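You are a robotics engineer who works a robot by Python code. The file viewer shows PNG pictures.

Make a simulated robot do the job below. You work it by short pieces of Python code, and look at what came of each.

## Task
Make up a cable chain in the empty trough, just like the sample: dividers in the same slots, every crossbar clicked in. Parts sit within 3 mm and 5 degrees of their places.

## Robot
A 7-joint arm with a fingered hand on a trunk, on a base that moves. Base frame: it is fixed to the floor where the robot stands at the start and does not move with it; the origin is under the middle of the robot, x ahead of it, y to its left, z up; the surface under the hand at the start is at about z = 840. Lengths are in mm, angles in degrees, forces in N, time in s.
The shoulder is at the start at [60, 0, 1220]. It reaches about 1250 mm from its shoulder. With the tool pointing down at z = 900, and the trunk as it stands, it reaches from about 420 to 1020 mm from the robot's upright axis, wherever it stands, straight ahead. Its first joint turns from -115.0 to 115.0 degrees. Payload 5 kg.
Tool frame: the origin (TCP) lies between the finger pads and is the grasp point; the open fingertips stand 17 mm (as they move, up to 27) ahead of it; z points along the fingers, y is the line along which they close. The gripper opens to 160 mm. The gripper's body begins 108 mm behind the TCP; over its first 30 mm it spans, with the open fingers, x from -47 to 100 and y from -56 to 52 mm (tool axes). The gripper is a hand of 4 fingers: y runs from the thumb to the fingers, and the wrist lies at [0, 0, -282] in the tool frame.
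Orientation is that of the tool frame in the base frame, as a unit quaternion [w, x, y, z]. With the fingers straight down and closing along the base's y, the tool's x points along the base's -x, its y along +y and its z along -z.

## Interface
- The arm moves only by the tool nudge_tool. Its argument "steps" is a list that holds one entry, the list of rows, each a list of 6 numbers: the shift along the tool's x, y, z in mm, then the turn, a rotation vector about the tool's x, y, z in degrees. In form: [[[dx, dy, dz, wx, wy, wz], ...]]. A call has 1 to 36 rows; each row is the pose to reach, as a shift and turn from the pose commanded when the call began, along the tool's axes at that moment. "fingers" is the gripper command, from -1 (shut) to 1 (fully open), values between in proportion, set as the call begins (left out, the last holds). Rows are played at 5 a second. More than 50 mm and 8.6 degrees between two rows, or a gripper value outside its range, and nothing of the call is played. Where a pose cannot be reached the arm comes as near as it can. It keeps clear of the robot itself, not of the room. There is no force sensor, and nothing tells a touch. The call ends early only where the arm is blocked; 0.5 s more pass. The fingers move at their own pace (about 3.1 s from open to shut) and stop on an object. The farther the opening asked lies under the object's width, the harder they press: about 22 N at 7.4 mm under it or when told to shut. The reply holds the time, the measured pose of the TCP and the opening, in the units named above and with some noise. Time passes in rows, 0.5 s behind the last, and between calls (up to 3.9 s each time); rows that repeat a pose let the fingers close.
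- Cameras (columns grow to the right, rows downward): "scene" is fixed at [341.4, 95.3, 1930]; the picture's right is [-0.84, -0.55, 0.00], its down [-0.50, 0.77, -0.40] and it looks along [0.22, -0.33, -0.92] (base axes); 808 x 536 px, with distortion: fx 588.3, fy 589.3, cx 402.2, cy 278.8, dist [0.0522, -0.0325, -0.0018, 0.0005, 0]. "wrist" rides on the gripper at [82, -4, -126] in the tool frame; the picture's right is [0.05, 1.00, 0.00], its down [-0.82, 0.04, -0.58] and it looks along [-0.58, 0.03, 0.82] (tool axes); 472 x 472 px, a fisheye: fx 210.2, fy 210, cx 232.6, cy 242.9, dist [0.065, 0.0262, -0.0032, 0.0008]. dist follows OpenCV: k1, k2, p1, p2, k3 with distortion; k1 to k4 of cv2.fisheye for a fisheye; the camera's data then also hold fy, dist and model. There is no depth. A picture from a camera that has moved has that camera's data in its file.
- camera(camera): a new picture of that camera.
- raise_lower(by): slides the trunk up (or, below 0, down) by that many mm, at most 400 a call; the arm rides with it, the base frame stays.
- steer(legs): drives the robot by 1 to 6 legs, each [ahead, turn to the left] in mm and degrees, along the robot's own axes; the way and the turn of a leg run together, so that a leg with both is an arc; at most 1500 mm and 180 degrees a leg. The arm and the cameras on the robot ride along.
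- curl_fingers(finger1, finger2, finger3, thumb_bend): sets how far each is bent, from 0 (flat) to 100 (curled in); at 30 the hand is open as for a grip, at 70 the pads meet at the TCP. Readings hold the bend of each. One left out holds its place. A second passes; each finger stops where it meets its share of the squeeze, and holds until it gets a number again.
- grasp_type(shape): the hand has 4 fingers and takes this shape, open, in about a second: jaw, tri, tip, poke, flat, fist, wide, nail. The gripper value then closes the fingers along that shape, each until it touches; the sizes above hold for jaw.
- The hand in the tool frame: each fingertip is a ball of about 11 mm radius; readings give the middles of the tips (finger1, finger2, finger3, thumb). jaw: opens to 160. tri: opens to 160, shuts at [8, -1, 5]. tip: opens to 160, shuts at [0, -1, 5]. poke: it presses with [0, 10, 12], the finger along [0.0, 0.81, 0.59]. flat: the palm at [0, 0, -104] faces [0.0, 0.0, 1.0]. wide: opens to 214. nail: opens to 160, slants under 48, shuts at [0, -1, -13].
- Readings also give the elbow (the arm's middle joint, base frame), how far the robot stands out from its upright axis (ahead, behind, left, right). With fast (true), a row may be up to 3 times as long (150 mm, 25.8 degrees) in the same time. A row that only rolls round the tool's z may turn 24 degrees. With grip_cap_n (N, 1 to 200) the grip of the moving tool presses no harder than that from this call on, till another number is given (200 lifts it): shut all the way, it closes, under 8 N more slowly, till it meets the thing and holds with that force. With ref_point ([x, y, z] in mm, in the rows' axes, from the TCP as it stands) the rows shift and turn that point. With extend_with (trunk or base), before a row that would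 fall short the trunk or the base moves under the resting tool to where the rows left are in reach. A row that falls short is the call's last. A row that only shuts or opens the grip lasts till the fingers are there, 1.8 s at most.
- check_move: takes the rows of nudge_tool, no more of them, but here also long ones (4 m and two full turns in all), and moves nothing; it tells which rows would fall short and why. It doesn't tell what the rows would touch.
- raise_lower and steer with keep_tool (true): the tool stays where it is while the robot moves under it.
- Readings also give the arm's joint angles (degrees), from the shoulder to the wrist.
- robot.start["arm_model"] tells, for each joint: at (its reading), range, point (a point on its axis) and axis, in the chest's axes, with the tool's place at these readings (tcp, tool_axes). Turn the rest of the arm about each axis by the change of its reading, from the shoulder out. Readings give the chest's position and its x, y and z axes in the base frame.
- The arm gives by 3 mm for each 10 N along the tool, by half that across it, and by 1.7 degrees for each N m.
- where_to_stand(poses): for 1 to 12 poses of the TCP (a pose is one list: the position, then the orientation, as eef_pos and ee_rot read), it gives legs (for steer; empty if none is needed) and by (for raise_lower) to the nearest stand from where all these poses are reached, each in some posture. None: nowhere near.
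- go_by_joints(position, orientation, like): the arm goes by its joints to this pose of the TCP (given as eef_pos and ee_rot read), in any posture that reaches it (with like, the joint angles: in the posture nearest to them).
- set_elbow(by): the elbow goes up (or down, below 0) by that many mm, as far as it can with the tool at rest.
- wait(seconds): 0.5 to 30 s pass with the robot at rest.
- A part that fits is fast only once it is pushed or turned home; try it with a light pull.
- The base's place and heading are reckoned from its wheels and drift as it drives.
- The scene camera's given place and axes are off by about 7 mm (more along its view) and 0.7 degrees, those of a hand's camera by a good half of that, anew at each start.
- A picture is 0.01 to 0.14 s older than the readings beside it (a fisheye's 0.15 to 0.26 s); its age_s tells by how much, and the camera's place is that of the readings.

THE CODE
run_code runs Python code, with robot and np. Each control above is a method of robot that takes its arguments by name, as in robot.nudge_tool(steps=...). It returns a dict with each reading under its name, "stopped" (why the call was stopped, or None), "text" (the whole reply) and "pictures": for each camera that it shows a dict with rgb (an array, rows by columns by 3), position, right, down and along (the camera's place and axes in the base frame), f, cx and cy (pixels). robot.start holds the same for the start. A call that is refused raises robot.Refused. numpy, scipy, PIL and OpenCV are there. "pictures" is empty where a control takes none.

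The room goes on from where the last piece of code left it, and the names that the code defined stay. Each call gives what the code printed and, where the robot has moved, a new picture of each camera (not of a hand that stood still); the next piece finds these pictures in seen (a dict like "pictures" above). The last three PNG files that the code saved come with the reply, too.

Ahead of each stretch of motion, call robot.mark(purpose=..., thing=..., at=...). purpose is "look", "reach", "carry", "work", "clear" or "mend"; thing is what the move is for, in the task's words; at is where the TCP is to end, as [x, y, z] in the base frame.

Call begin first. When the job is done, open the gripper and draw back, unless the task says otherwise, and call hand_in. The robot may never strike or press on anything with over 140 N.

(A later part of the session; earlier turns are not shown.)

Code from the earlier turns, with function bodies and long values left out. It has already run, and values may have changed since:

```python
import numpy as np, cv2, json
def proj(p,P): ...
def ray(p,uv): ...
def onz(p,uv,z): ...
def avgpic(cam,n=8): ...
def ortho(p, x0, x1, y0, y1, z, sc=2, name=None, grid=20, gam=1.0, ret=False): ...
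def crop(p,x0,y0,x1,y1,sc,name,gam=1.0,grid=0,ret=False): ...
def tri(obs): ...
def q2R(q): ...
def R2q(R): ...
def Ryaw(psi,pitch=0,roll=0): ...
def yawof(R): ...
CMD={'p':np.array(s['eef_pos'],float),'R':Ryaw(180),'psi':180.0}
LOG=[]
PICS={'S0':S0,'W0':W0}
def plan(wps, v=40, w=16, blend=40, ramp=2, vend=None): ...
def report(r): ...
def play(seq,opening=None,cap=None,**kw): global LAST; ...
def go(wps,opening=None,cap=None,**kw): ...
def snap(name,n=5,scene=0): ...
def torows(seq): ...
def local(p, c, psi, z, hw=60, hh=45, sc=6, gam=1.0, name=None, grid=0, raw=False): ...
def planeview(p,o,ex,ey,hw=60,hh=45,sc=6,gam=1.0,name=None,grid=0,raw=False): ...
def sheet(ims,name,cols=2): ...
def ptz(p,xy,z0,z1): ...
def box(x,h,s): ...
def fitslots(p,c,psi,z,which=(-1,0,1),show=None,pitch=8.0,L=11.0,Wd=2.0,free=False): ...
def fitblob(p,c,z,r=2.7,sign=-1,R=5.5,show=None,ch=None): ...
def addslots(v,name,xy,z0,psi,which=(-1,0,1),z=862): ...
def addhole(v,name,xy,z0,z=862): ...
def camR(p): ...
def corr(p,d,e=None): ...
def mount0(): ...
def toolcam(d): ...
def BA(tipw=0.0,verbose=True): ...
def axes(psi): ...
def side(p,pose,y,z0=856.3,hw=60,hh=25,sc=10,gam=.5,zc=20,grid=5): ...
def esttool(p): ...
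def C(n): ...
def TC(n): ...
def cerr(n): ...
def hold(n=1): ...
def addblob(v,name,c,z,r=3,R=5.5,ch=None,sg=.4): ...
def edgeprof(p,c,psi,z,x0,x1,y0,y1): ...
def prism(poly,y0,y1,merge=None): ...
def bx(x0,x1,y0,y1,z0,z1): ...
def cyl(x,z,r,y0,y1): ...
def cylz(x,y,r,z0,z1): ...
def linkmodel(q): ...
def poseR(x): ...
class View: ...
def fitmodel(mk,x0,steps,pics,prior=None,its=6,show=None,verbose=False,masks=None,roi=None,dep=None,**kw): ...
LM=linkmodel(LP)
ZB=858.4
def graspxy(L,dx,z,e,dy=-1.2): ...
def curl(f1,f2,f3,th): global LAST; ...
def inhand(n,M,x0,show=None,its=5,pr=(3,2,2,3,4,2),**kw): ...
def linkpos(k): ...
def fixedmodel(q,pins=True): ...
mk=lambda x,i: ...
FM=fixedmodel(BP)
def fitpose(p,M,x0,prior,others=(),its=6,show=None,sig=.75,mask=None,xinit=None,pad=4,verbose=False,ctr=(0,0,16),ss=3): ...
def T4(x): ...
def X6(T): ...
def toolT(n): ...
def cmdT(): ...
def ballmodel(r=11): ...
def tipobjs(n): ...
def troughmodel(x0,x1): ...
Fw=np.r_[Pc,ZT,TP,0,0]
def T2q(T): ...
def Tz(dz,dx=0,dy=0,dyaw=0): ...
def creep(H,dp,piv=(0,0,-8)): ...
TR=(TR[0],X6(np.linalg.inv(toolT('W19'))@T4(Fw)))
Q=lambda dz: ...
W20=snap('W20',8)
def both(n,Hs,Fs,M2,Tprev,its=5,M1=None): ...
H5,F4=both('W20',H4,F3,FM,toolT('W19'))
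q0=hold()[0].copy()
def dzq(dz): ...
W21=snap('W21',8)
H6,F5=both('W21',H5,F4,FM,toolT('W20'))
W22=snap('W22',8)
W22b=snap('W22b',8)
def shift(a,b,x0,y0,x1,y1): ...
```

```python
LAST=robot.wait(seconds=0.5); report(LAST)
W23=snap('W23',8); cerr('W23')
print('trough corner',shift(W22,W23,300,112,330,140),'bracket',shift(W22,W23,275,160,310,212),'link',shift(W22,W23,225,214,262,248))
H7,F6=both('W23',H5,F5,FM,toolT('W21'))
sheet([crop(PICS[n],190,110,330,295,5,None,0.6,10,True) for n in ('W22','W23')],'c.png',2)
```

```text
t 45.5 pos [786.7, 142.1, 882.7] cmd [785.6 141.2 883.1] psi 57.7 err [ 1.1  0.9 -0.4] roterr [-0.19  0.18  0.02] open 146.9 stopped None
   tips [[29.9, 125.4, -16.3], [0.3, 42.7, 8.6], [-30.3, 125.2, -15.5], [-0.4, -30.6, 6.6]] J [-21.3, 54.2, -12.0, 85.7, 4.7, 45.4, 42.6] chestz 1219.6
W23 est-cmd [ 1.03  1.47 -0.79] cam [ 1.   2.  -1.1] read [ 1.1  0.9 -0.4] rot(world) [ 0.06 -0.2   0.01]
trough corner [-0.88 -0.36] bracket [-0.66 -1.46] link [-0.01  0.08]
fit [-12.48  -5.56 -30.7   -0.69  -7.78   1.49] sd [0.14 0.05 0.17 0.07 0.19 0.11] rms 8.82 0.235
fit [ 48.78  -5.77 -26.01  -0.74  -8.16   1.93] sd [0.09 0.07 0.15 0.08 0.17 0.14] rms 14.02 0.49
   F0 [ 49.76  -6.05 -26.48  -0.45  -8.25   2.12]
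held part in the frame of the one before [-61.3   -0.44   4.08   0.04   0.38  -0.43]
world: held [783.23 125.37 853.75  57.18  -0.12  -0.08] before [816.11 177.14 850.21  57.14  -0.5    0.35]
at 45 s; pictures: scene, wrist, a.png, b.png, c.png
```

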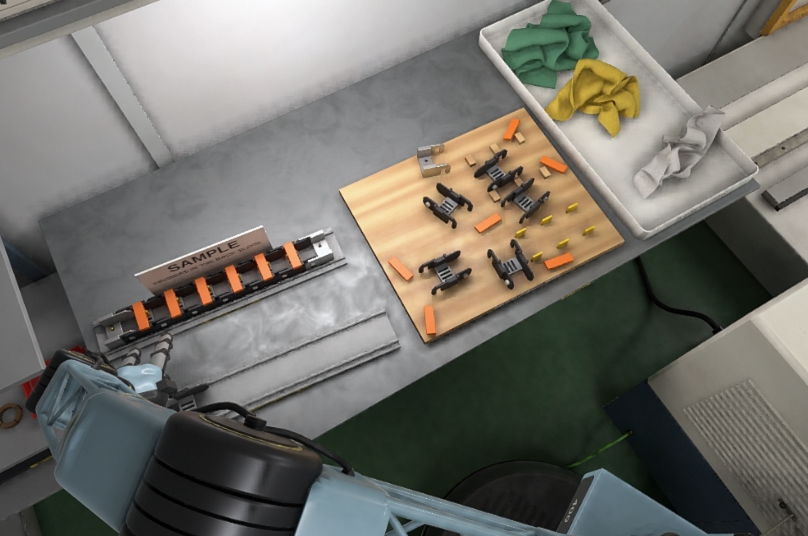

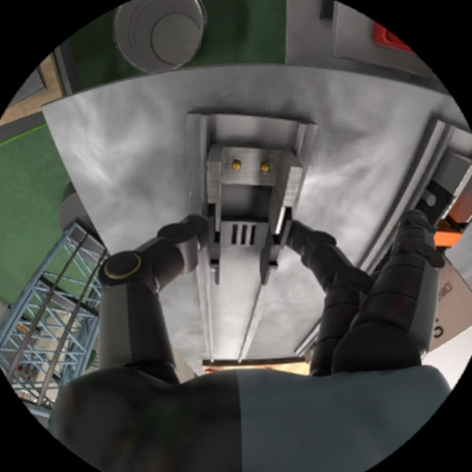

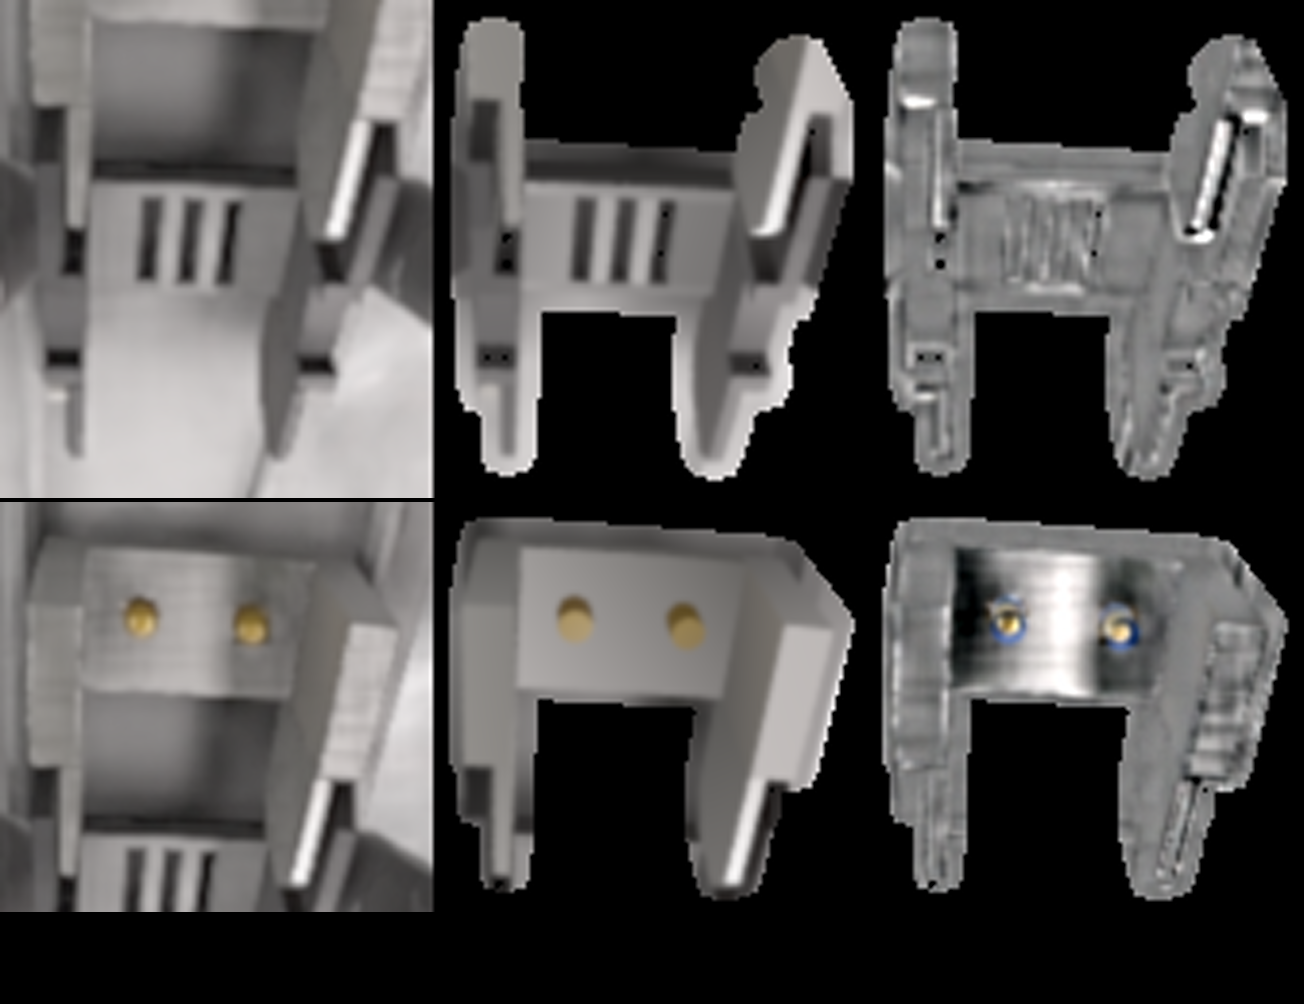

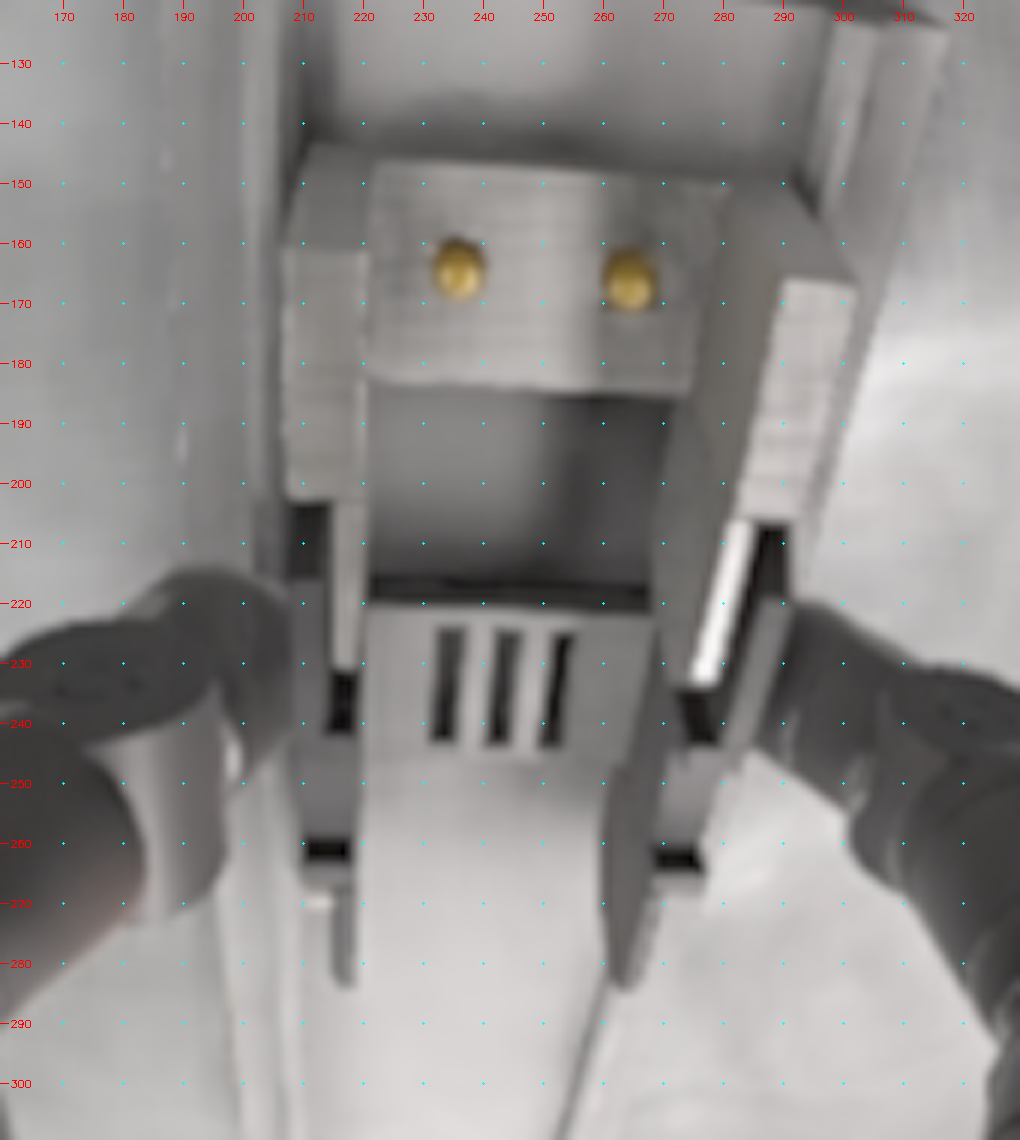

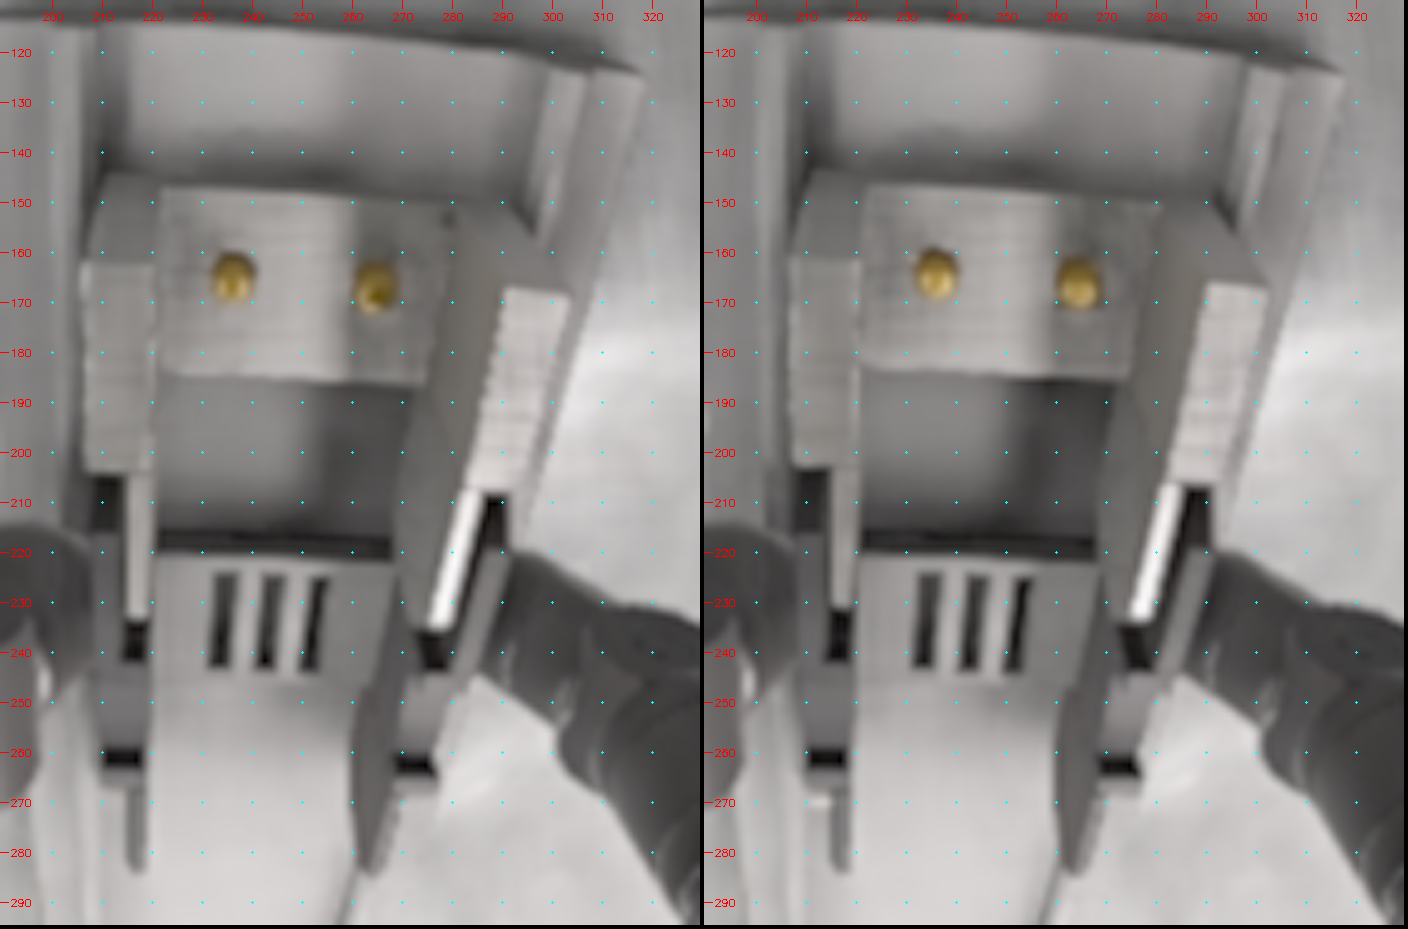

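```python
print({n:p['age_s'] for n,p in PICS.items() if n[0]=='W'})
print([(round(r['time'],1)) for q,r in LOG])
r=play([dzq(2.5),dzq(0),dzq(-1.5)])
robot.mark(purpose='clear',thing='link 1',at=[785,141,935])
r=play(hold(1),opening=78)
W24=snap('W24',8); cerr('W24')
Tw=toolT('W24'); Fb=X6(np.linalg.inv(Tw)@T4(np.r_[816.1,177.3,850.2,57.2,0,0])); sh=[]
tr=(TR[0],X6(np.linalg.inv(Tw)@T4(Fw)))
Fb=fitpose(TC('W24'),FM,Fb,[1,1,1,.5,.3,.3],others=[(LM,X6(T4(Fb)@Tz(0,-61.6))),tr],its=4)
H=fitpose(TC('W24'),LM,X6(T4(Fb)@Tz(0,-61.6)),[2,2,2,2,2,2],others=[(FM,Fb),tr],show=sh)
print(X6(np.linalg.inv(T4(Fb))@T4(H)).round(2),X6(Tw@T4(H)).round(2),X6(Tw@T4(Fb)).round(2)); sheet(sh,'a.png',1)
```

```text
{'W0': 0.213, 'W0b': 0.213, 'W1': 0.214, 'W2': 0.209, 'W3': 0.21, 'W4': 0.211, 'W5': 0.211, 'W6': 0.213, 'W7': 0.231, 'W8': 0.231, 'W9': 0.215, 'W10': 0.232, 'W11': 0.216, 'W12': 0.234, 'W13': 0.218, 'W14': 0.235, 'W15': 0.22, 'W16': 0.205, 'W17': 0.223, 'W18': 0.207, 'W19': 0.207, 'W20': 0.208, 'W21': 0.209, 'W22': 0.226, 'W22b': 0.226, 'W23': 0.203}
[3.4, 6.4, 9.2, 10.6, 12.1, 15.3, 18.2, 19.7, 21.2, 22.1, 23.2, 25.4, 26.5, 27.0, 28.6, 32.5, 33.9, 38.7, 40.0, 41.4, 43.2, 44.0, 45.0]
t 46.3 pos [785.1, 142.0, 877.6] cmd [785.6 141.2 876.1] psi 57.7 err [-0.5  0.8  1.5] roterr [-0.25  0.27 -0.03] open 146.9 stopped None
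   tips [[29.9, 125.4, -16.3], [0.3, 42.7, 8.6], [-30.3, 125.2, -15.5], [-0.4, -30.6, 6.6]] J [-21.3, 54.5, -11.9, 85.6, 4.7, 45.0, 42.7] chestz 1219.7
t 48.0 pos [786.4, 143.4, 876.6] cmd [785.6 141.2 876.1] psi 57.7 err [0.8 2.2 0.5] roterr [-0.19  0.18  0.02] open 82.4 stopped None
   tips [[29.8, 124.2, -14.7], [-0.1, 52.6, 6.7], [-30.8, 125.0, -14.7], [-0.7, -50.8, 3.9]] J [-21.3, 54.7, -11.9, 85.6, 4.7, 44.9, 42.7] chestz 1219.6
W24 est-cmd [1.23 1.77 0.24] cam [1.7 1.3 0. ] read [0.8 2.2 0.5] rot(world) [ 0.07 -0.21  0.03]
fit [ 47.97  -6.12 -19.78  -0.76  -7.98   1.99] sd [0.09 0.07 0.13 0.08 0.15 0.15] rms 15.13 0.532
fit [-12.83  -5.73 -27.24  -0.85  -8.03   1.52] sd [0.14 0.04 0.17 0.07 0.19 0.12] rms 6.37 0.176
[-61.25  -0.39   1.06  -0.09  -0.05  -0.48] [783.57 125.72 851.25  57.04  -0.38  -0.09] [816.49 177.38 850.55  57.13  -0.33   0.39]
at 48 s; pictures: scene, wrist, a.png
```

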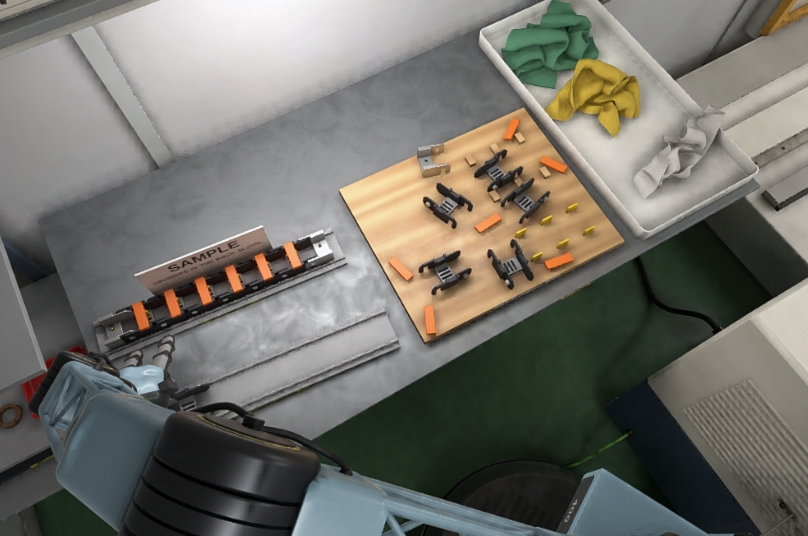

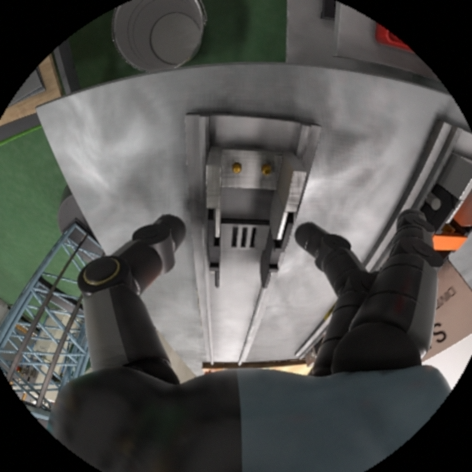

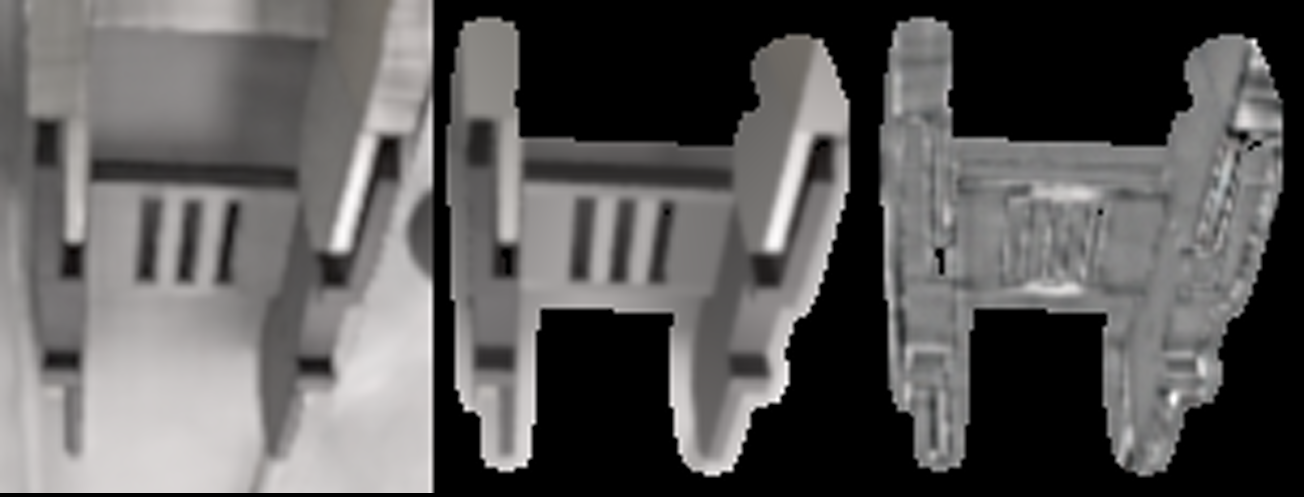

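```python
ZT=850.9
CH={0:np.r_[816.3,177.4,ZT,57.15,0,0],1:np.r_[783.5,125.7,ZT,57.05,0,0]}
Fw=np.r_[816.3,177.6,ZT,56.9,0,0]; TRM=troughmodel(-460,32.4)
E0=np.array([0.8,1.3,-0.6])
def settle(seq):
    seq=list(seq); a=seq[-2] if len(seq)>1 else hold()[0]; b=np.r_[seq[-1],np.zeros(6-len(seq[-1]))]; a=np.r_[a,np.zeros(6-len(a))]
    return seq[:-1]+[b+(a-b)*0.04,b]
def gos(wps,opening=None,cap=None,**kw): return play(settle(plan(wps,**kw)),opening,cap)
def slowend(wps,last,v2=14,**kw):
    # a flowing path whose last stretch (to `last`) is slower
    seq=plan(list(wps)+[last],**kw); return seq
Lb=(533.84,-348.59,60.8); G=graspxy(Lb,1,ZB+25.5,E0)
robot.mark(purpose='reach',thing='link 2',at=list(G.round()))
p=CMD['p']
r=go([(p[0],p[1],940,57.7,-6,0),(G[0],G[1],950,Lb[2],0,0),(*G,Lb[2],0,0)],blend=[25,32],ramp=3)
r=play(hold(1),opening=40,cap=12)
W25=snap('W25',6); cerr('W25')
sh=[]; H=fitpose(TC('W25'),LM,[-1,1.3,-25.5,0,0,0],[4,3,2,3,4,2],others=tipobjs('W25'),show=sh); sheet(sh,'a.png',1)
```

```text
t 52.3 pos [534.3, -348.1, 884.6] cmd [ 534.6 -349.6  884.5] psi 60.8 err [-0.3  1.5  0.1] roterr [ 0.06 -0.1   0.03] open 78.2 stopped None
   tips [[29.8, 124.2, -14.7], [-0.4, 49.8, 7.1], [-30.8, 125.0, -14.7], [-0.7, -50.8, 3.9]] J [32.9, 41.1, -4.1, 114.8, 6.2, 24.3, -12.5] chestz 1219.6
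t 53.8 pos [534.8, -347.9, 884.4] cmd [ 534.6 -349.6  884.5] psi 60.8 err [ 0.2  1.7 -0.1] roterr [ 0.06 -0.1   0.03] open 51.5 stopped None
   tips [[29.6, 111.4, -4.4], [-0.7, 34.8, 5.9], [-29.4, 108.4, -1.9], [-0.1, -38.6, 3.7]] J [32.9, 41.1, -4.1, 114.8, 6.2, 24.2, -12.4] chestz 1219.6
W25 est-cmd [ 0.08  2.03 -0.57] cam [-0.1  2.4 -1. ] read [ 0.2  1.7 -0.1] rot(world) [-0.13  0.14 -0.05]
fit [ -1.3    1.2  -23.88   0.14  -1.18  -0.04] sd [0.09 0.03 0.12 0.05 0.22 0.12] rms 5.96 0.14
at 54 s; pictures: scene, wrist, a.png
```

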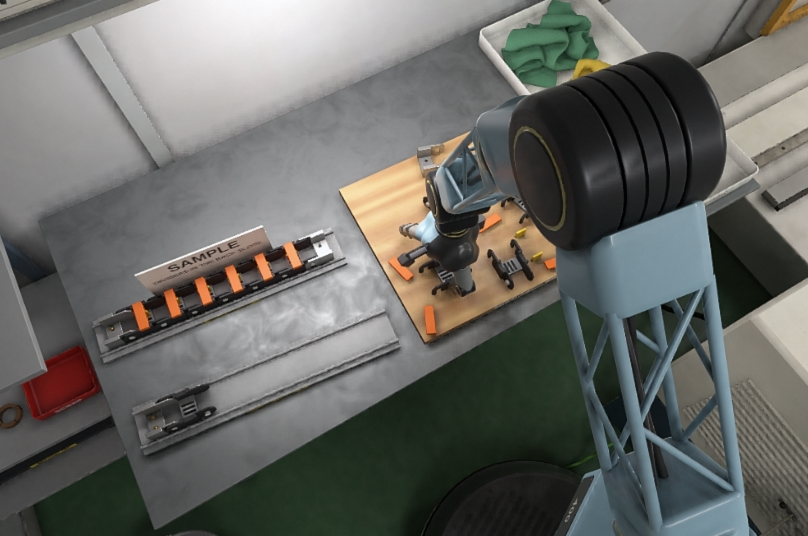

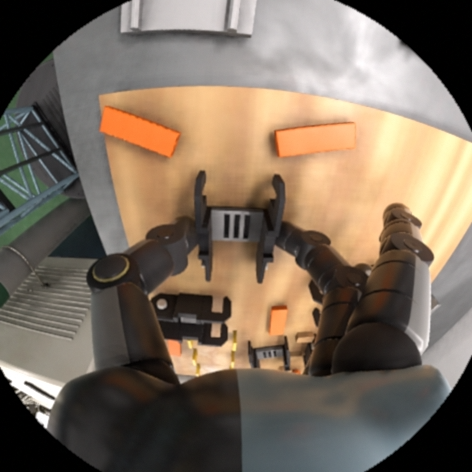

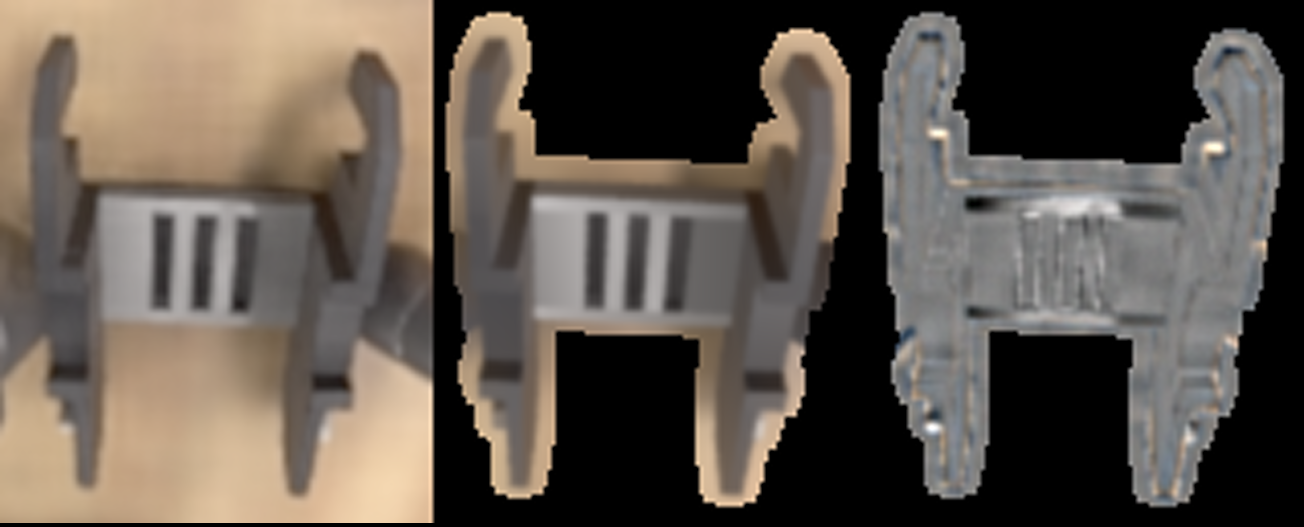

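```python
def carry_to(Tpart,H,dz,lift=945,via=None,blend=(25,32)):
    q=T2q(Tpart@Tz(dz)@np.linalg.inv(T4(H))); q[:3]-=E0
    p=hold()[0]; a=p.copy(); a[2]=lift; b=q.copy(); b[2]=max(lift,q[2]+22)
    wp=[a]+(via or [])+[b,q]
    return gos(wp,blend=[blend[0]]+[80]*len(via or [])+[blend[1]],ramp=2)
def measure(n,M1,Hs,M2,Pw,show=True,its=5,extra=()):
    Tw=toolT(n); sh=[]; F0=X6(np.linalg.inv(Tw)@T4(Pw)); oth=[(TRM,X6(np.linalg.inv(Tw)@T4(Fw)))]+[(m,X6(np.linalg.inv(Tw)@T4(x))) for m,x in extra]
    H=fitpose(TC(n),M1,Hs,[4,2,3,3,8,3],others=tipobjs(n)+[(M2,F0)]+oth,show=sh,its=its)
    F=fitpose(TC(n),M2,F0,[1.5,1.5,.7,1,.2,.2],others=[(M1,H)]+oth,show=sh,its=its)
    print('   F0',F0.round(2)); print('held part in the frame of the one before',X6(np.linalg.inv(T4(F))@T4(H)).round(2)); print('world: held',X6(Tw@T4(H)).round(2),'before',X6(Tw@T4(F)).round(2))
    if show: sheet(sh,'a.png',1)
    return H,F
def linktarget(k):
    x=CH[k-1].copy(); T=T4(x)@Tz(0,-30); T=T@Tz(0,0,0,56.9-x[3])@Tz(0,-30); return T
Tt=linktarget(2)
robot.mark(purpose='carry',thing='link 2',at=list((Tt[:3,3]+[0,0,24]).round()))
r=carry_to(Tt,H*[1,1,1,1,0,1],38)
W26=snap('W26',6); cerr('W26')
H,F=measure('W26',LM,H,LM,CH[1],extra=[(FM,CH[0])])
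```

```text
t 57.5 pos [752.2, 74.9, 911.7] cmd [751.7  74.5 913.4] psi 56.8 err [ 0.5  0.4 -1.7] roterr [ 0.    0.16 -0.47] open 51.2 stopped None
   tips [[30.8, 99.2, 3.1], [-0.7, 34.8, 5.9], [-29.8, 93.7, 4.8], [-0.1, -38.6, 3.7]] J [-11.6, 45.8, -7.6, 97.9, 9.3, 36.8, 31.8] chestz 1219.6
W26 est-cmd [ 1.38  1.09 -1.1 ] cam [ 2.3  1.8 -0.5] read [ 0.5  0.4 -1.7] rot(world) [ 0.07 -0.06  0.36]
fit [ -2.03   1.98 -28.06   0.16  -0.23   1.72] sd [0.08 0.04 0.11 0.05 0.19 0.1 ] rms 9.97 0.279
fit [ 57.73   2.23 -62.91   0.32   0.08  -0.19] sd [0.09 0.06 0.21 0.07 0.17 0.14] rms 7.82 0.175
   F0 [ 58.47   1.64 -61.48  -0.08   0.09  -0.03]
held part in the frame of the one before [-59.8   -0.03  34.77  -0.16  -0.31   1.91]
world: held [750.36  75.02 884.22  57.28  -0.32   1.75] before [782.6  125.4  849.46  57.45  -0.02  -0.16]
at 58 s; pictures: scene, wrist, a.png
```

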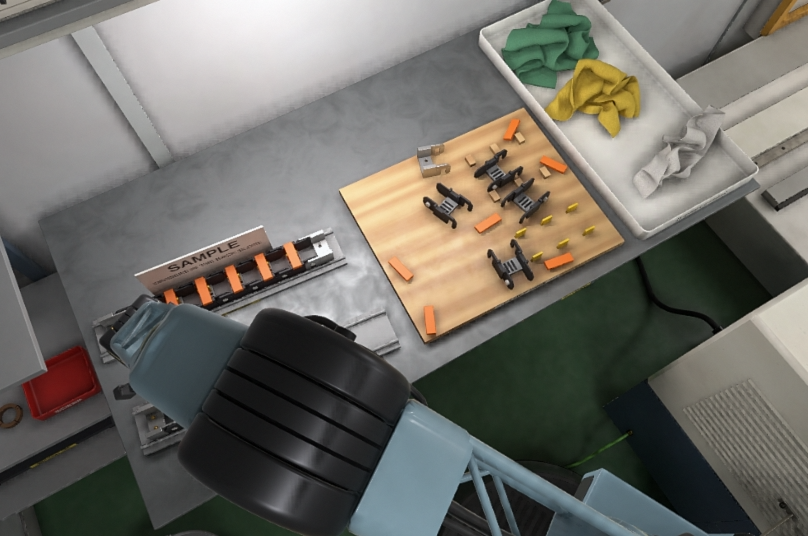

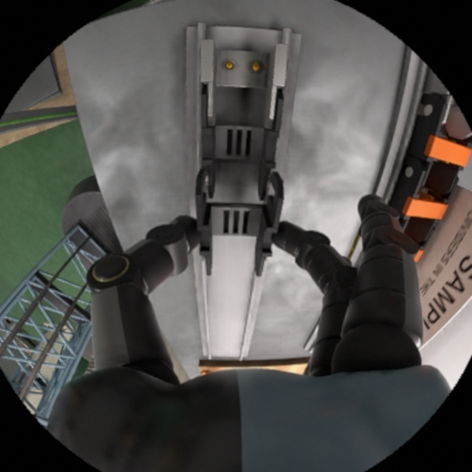

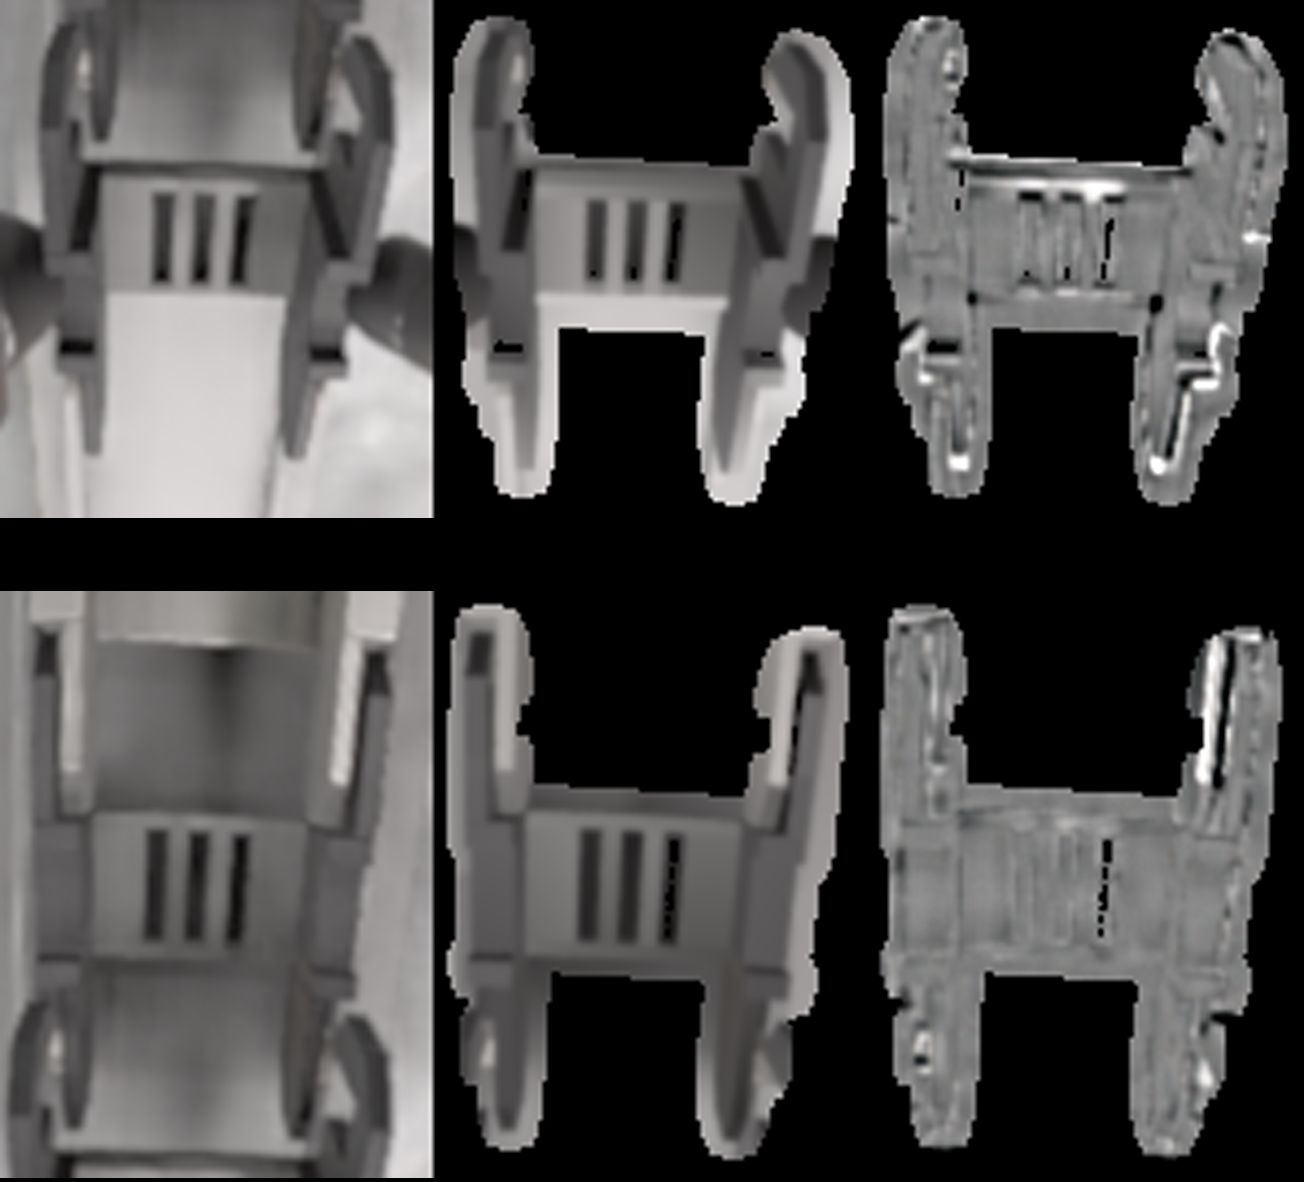

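```python
Tw=toolT('W26'); oth=tipobjs('W26')+[(LM,F),(TRM,X6(np.linalg.inv(Tw)@T4(Fw)))]
sh=[]; res=[]
for dp in (-3,-7):
    xi=creep(H+[0,0,-1,0,0,0],dp,(0,0,-12))
    res.append(fitpose(TC('W26'),LM,xi,[4,2,4,3,10,3],others=oth,show=sh,its=7))
sheet(sh,'a.png',1)
sheet([crop(PICS[n],170,160,310,295,5,None,0.6,10,True) for n in ('W25','W26')],'c.png',2)
```

```text
fit [ -0.27   1.94 -29.83   0.09  -4.5    1.42] sd [0.07 0.03 0.11 0.05 0.17 0.09] rms 6.08 0.155
fit [ -0.3    1.94 -29.86   0.08  -4.39   1.44] sd [0.07 0.03 0.1  0.05 0.17 0.09] rms 6.06 0.154
at 58 s; pictures: a.png, c.png
```

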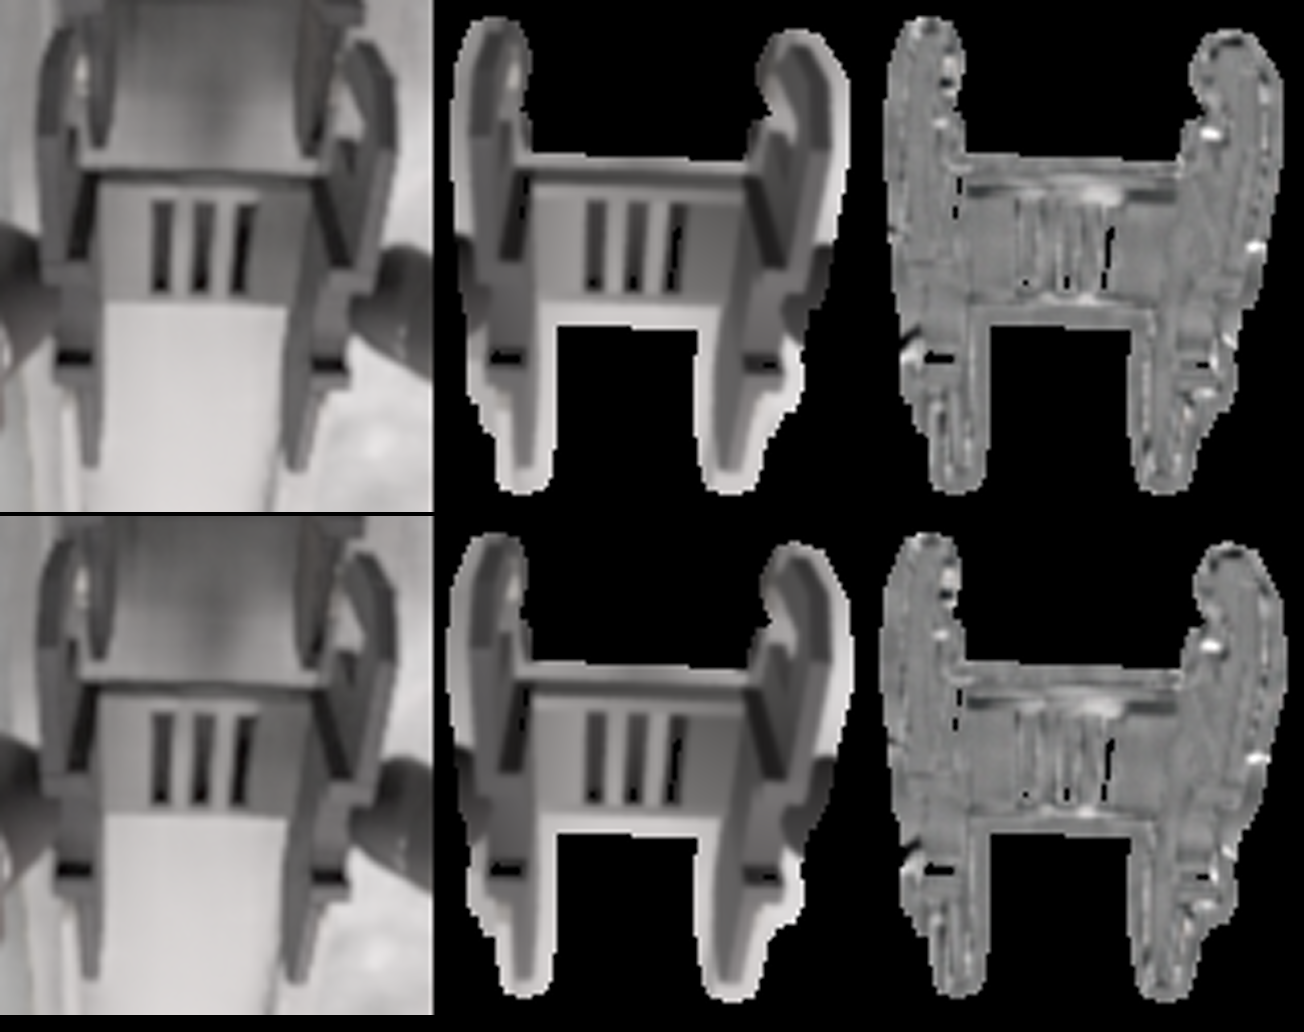

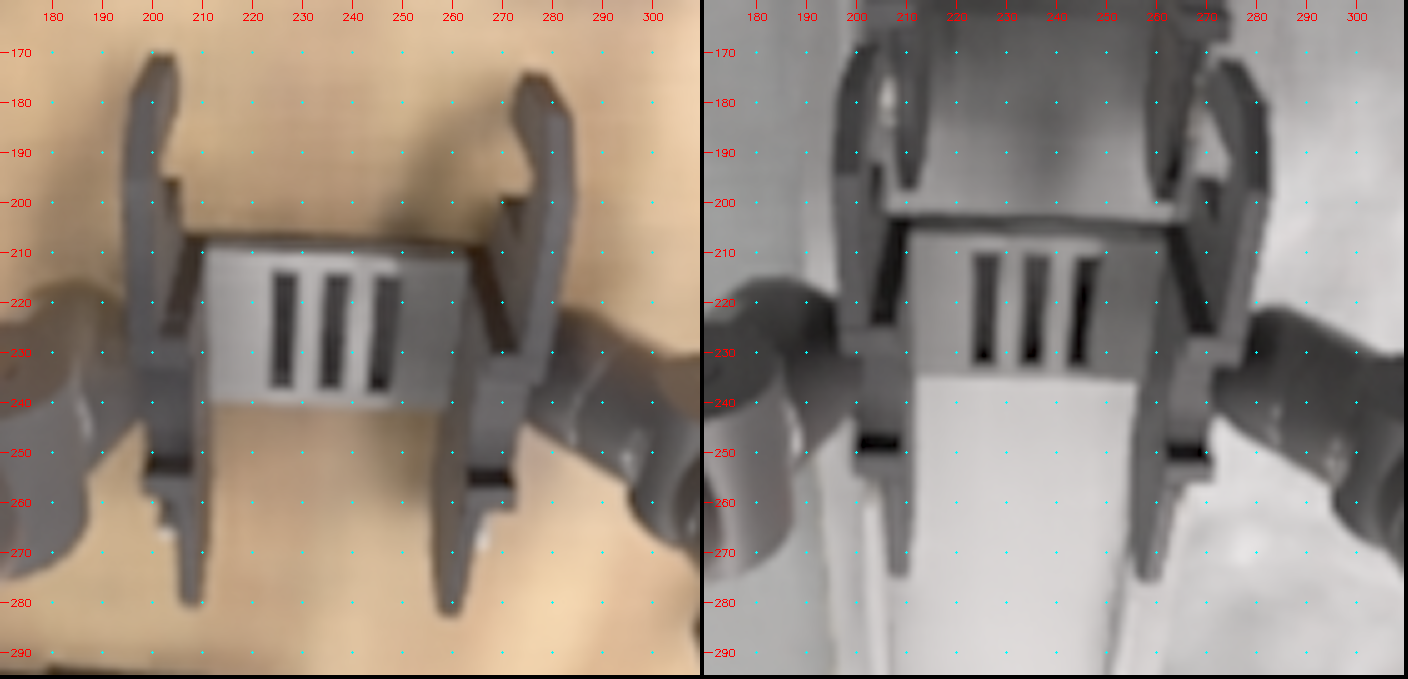

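```python
H=res[1]
def insert(H,F,n,back=30.0,off=30.0,zs=(34,31,27,22,16,10,5,1.5,-1.5,-2.5)):
    Tw=toolT(n); Fwld=X6(Tw@T4(F)); dyaw=np.clip(56.9-Fwld[3],-.7,.7)
    Lt=T4(F)@Tz(0,-back)@Tz(0,0,0,dyaw)@Tz(0,-off); Tc=cmdT()
    print('start offset',X6(np.linalg.inv(Lt)@T4(H)).round(2))
    return play([T2q(Tc@Lt@Tz(z)@np.linalg.inv(T4(H))) for z in zs])
r=insert(H,F,'W26')
W27=snap('W27',6); cerr('W27')
H,F=measure('W27',LM,H,LM,CH[1],extra=[(FM,CH[0])])
```

```text
start offset [ 1.93 -0.34 32.98  0.29 -4.47  1.64]
t 59.7 pos [750.5, 77.6, 880.3] cmd [751.   75.4 877.8] psi 56.3 err [-0.5  2.2  2.5] roterr [-0.27 -0.05 -0.11] open 51.3 stopped None
   tips [[30.8, 99.2, 3.1], [-0.7, 34.8, 5.9], [-29.8, 93.7, 4.8], [-0.2, -39.0, 3.3]] J [-16.2, 49.6, -11.2, 96.3, 6.8, 36.5, 36.6] chestz 1219.7
W27 est-cmd [0.06 1.49 2.06] cam [0.6 0.8 1.7] read [-0.5  2.2  2.5] rot(world) [-0.14 -0.13  0.2 ]
fit [ -0.     1.93 -29.6   -0.08  -5.08   1.75] sd [0.12 0.04 0.17 0.06 0.23 0.12] rms 5.66 0.149
fit [ 59.34   2.08 -25.31  -0.18  -4.22   2.52] sd [0.06 0.04 0.17 0.08 0.15 0.12] rms 14.02 0.333
   F0 [ 60.7    0.64 -24.29   0.39  -4.52   1.75]
held part in the frame of the one before [-59.49  -0.34   0.11   0.14  -0.85  -0.76]
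world: held [748.95  75.49 850.34  56.6   -0.57  -0.04] before [781.52 125.27 849.94  56.47   0.28   0.72]
at 60 s; pictures: scene, wrist, a.png
```

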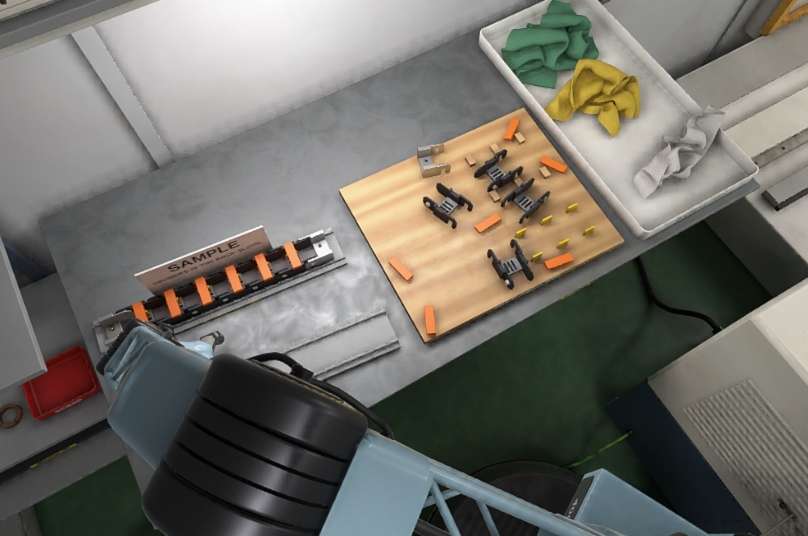

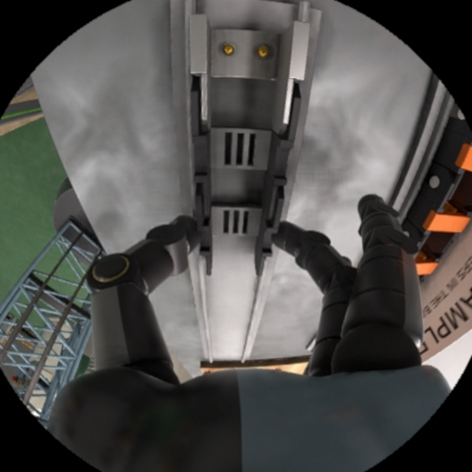

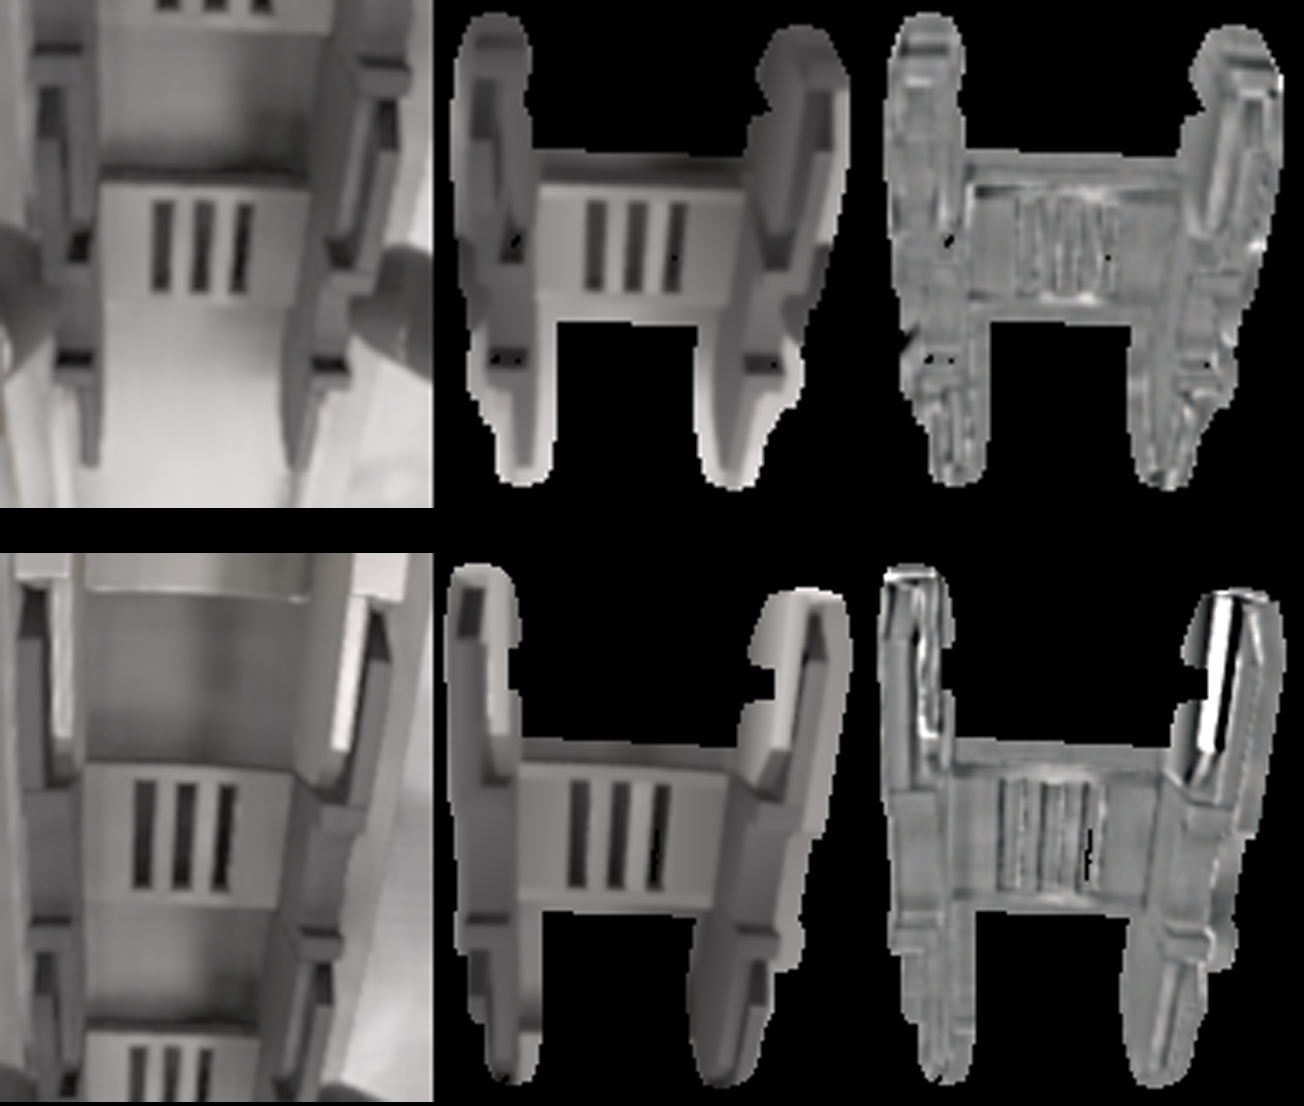

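```python
def measure(n,M1,Hs,M2,Pw,show=True,its=5,extra=(),multi=True):
    Tw=toolT(n); sh=[]; Ti=np.linalg.inv(Tw); F0=X6(Ti@T4(Pw)); W=[(TRM,Fw)]+list(extra)
    oth=[(m,X6(Ti@T4(x))) for m,x in W]
    H=fitpose(TC(n),M1,Hs,[4,2,4,3,10,3],others=tipobjs(n)+[(M2,F0)]+oth,its=its if multi else 2)
    F=fitpose(TC(n),M2,F0,[1.5,1.5,.7,1,.2,.2],others=[(M1,H)]+oth,its=3)
    Cr=T4(F)@np.linalg.inv(T4(F0)); Cr=T4(np.r_[F[:3]-F0[:3],0,0,0]); oth=[(m,X6(Cr@T4(x))) for m,x in oth]
    H=fitpose(TC(n),M1,Hs,[4,2,4,3,10,3],others=tipobjs(n)+[(M2,F)]+oth,show=sh,its=its,xinit=H)
    F=fitpose(TC(n),M2,F0,[1.5,1.5,.7,1,.2,.2],others=[(M1,H)]+oth,show=sh,its=3,xinit=F)
    print('   F0',F0.round(2)); print('held part in the frame of the one before',X6(np.linalg.inv(T4(F))@T4(H)).round(2)); print('world: held',X6(Tw@T4(H)).round(2),'before',X6(Tw@T4(F)).round(2))
    if show: sheet(sh,'a.png',1)
    return H,F
def release(thing,opening=78):
    p=CMD['p']; robot.mark(purpose='clear',thing=thing,at=[round(p[0]),round(p[1]),940]); return play(hold(1),opening=opening)
def reach_to(G,psi,thing,lift=945,via=None,opening=None):
    robot.mark(purpose='reach',thing=thing,at=[round(float(g)) for g in G])
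    a=hold()[0].copy(); a[2]=lift; a[4:]*=.5
    return go([a]+(via or [])+[(G[0],G[1],lift+5,psi,0,0),(*G,psi,0,0)],opening=opening,blend=[25]+[80]*len(via or [])+[32],ramp=3)
CH[1]=np.r_[782.6,125.5,ZT,57.0,0,0]; CH[2]=np.r_[749.8,75.4,ZT,56.9,0,0]
release('link 2')
Ld=(609.8,-479.05,172.46); G=graspxy(Ld,13,ZB+27,E0)
reach_to(G,Ld[2],'link 3')
W28=snap('W28',4); cerr('W28')
r=play(hold(2),opening=40,cap=200)
W29=snap('W29',6); cerr('W29')
sh=[]; H=fitpose(TC('W29'),LM,[-13,1.3,-27,0,0,0],[4,3,2,3,4,2],others=tipobjs('W29'),show=sh); sheet(sh,'a.png',1)
```

```text
t 61.4 pos [750.5, 75.9, 878.9] cmd [751.   75.4 877.8] psi 56.3 err [-0.5  0.5  1.1] roterr [-0.27 -0.05 -0.11] open 76.7 stopped None
   tips [[30.1, 122.9, -11.9], [-0.3, 48.9, 6.0], [-29.3, 123.7, -13.9], [0.5, -50.4, 5.0]] J [-16.2, 49.7, -11.3, 96.4, 6.8, 36.3, 36.7] chestz 1219.6
t 66.3 pos [597.9, -476.0, 884.5] cmd [ 596.3 -477.5  886. ] psi 172.5 err [ 1.6  1.5 -1.5] roterr [-0.02 -0.23  0.03] open 76.7 stopped None
   tips [[30.2, 125.1, -14.8], [-0.3, 48.9, 6.0], [-29.7, 125.4, -15.3], [0.5, -50.4, 5.0]] J [56.0, 51.5, 20.5, 93.8, -25.5, 39.1, -105.0] chestz 1219.6
W28 est-cmd [ 1.13  1.46 -0.7 ] cam [0.6 1.5 0.1] read [ 1.6  1.5 -1.5] rot(world) [-0.04 -0.32 -0.06]
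t 68.0 pos [598.1, -476.1, 884.1] cmd [ 596.3 -477.5  886. ] psi 172.5 err [ 1.8  1.4 -1.9] roterr [-0.02 -0.23  0.03] open 51.1 stopped None
   tips [[29.8, 105.3, 0.3], [0.3, 34.8, 5.6], [-29.8, 105.3, -1.0], [-0.1, -37.9, 4.0]] J [56.0, 51.5, 20.5, 93.8, -25.6, 39.1, -105.0] chestz 1219.6
W29 est-cmd [ 1.27  1.4  -1.1 ] cam [ 0.7  1.5 -0.3] read [ 1.8  1.4 -1.9] rot(world) [-0.04 -0.32 -0.06]
fit [-12.06   0.66 -26.58   0.01  -0.75  -0.29] sd [0.11 0.03 0.13 0.05 0.19 0.1 ] rms 6.2 0.161
at 68 s; pictures: scene, wrist, a.png
```

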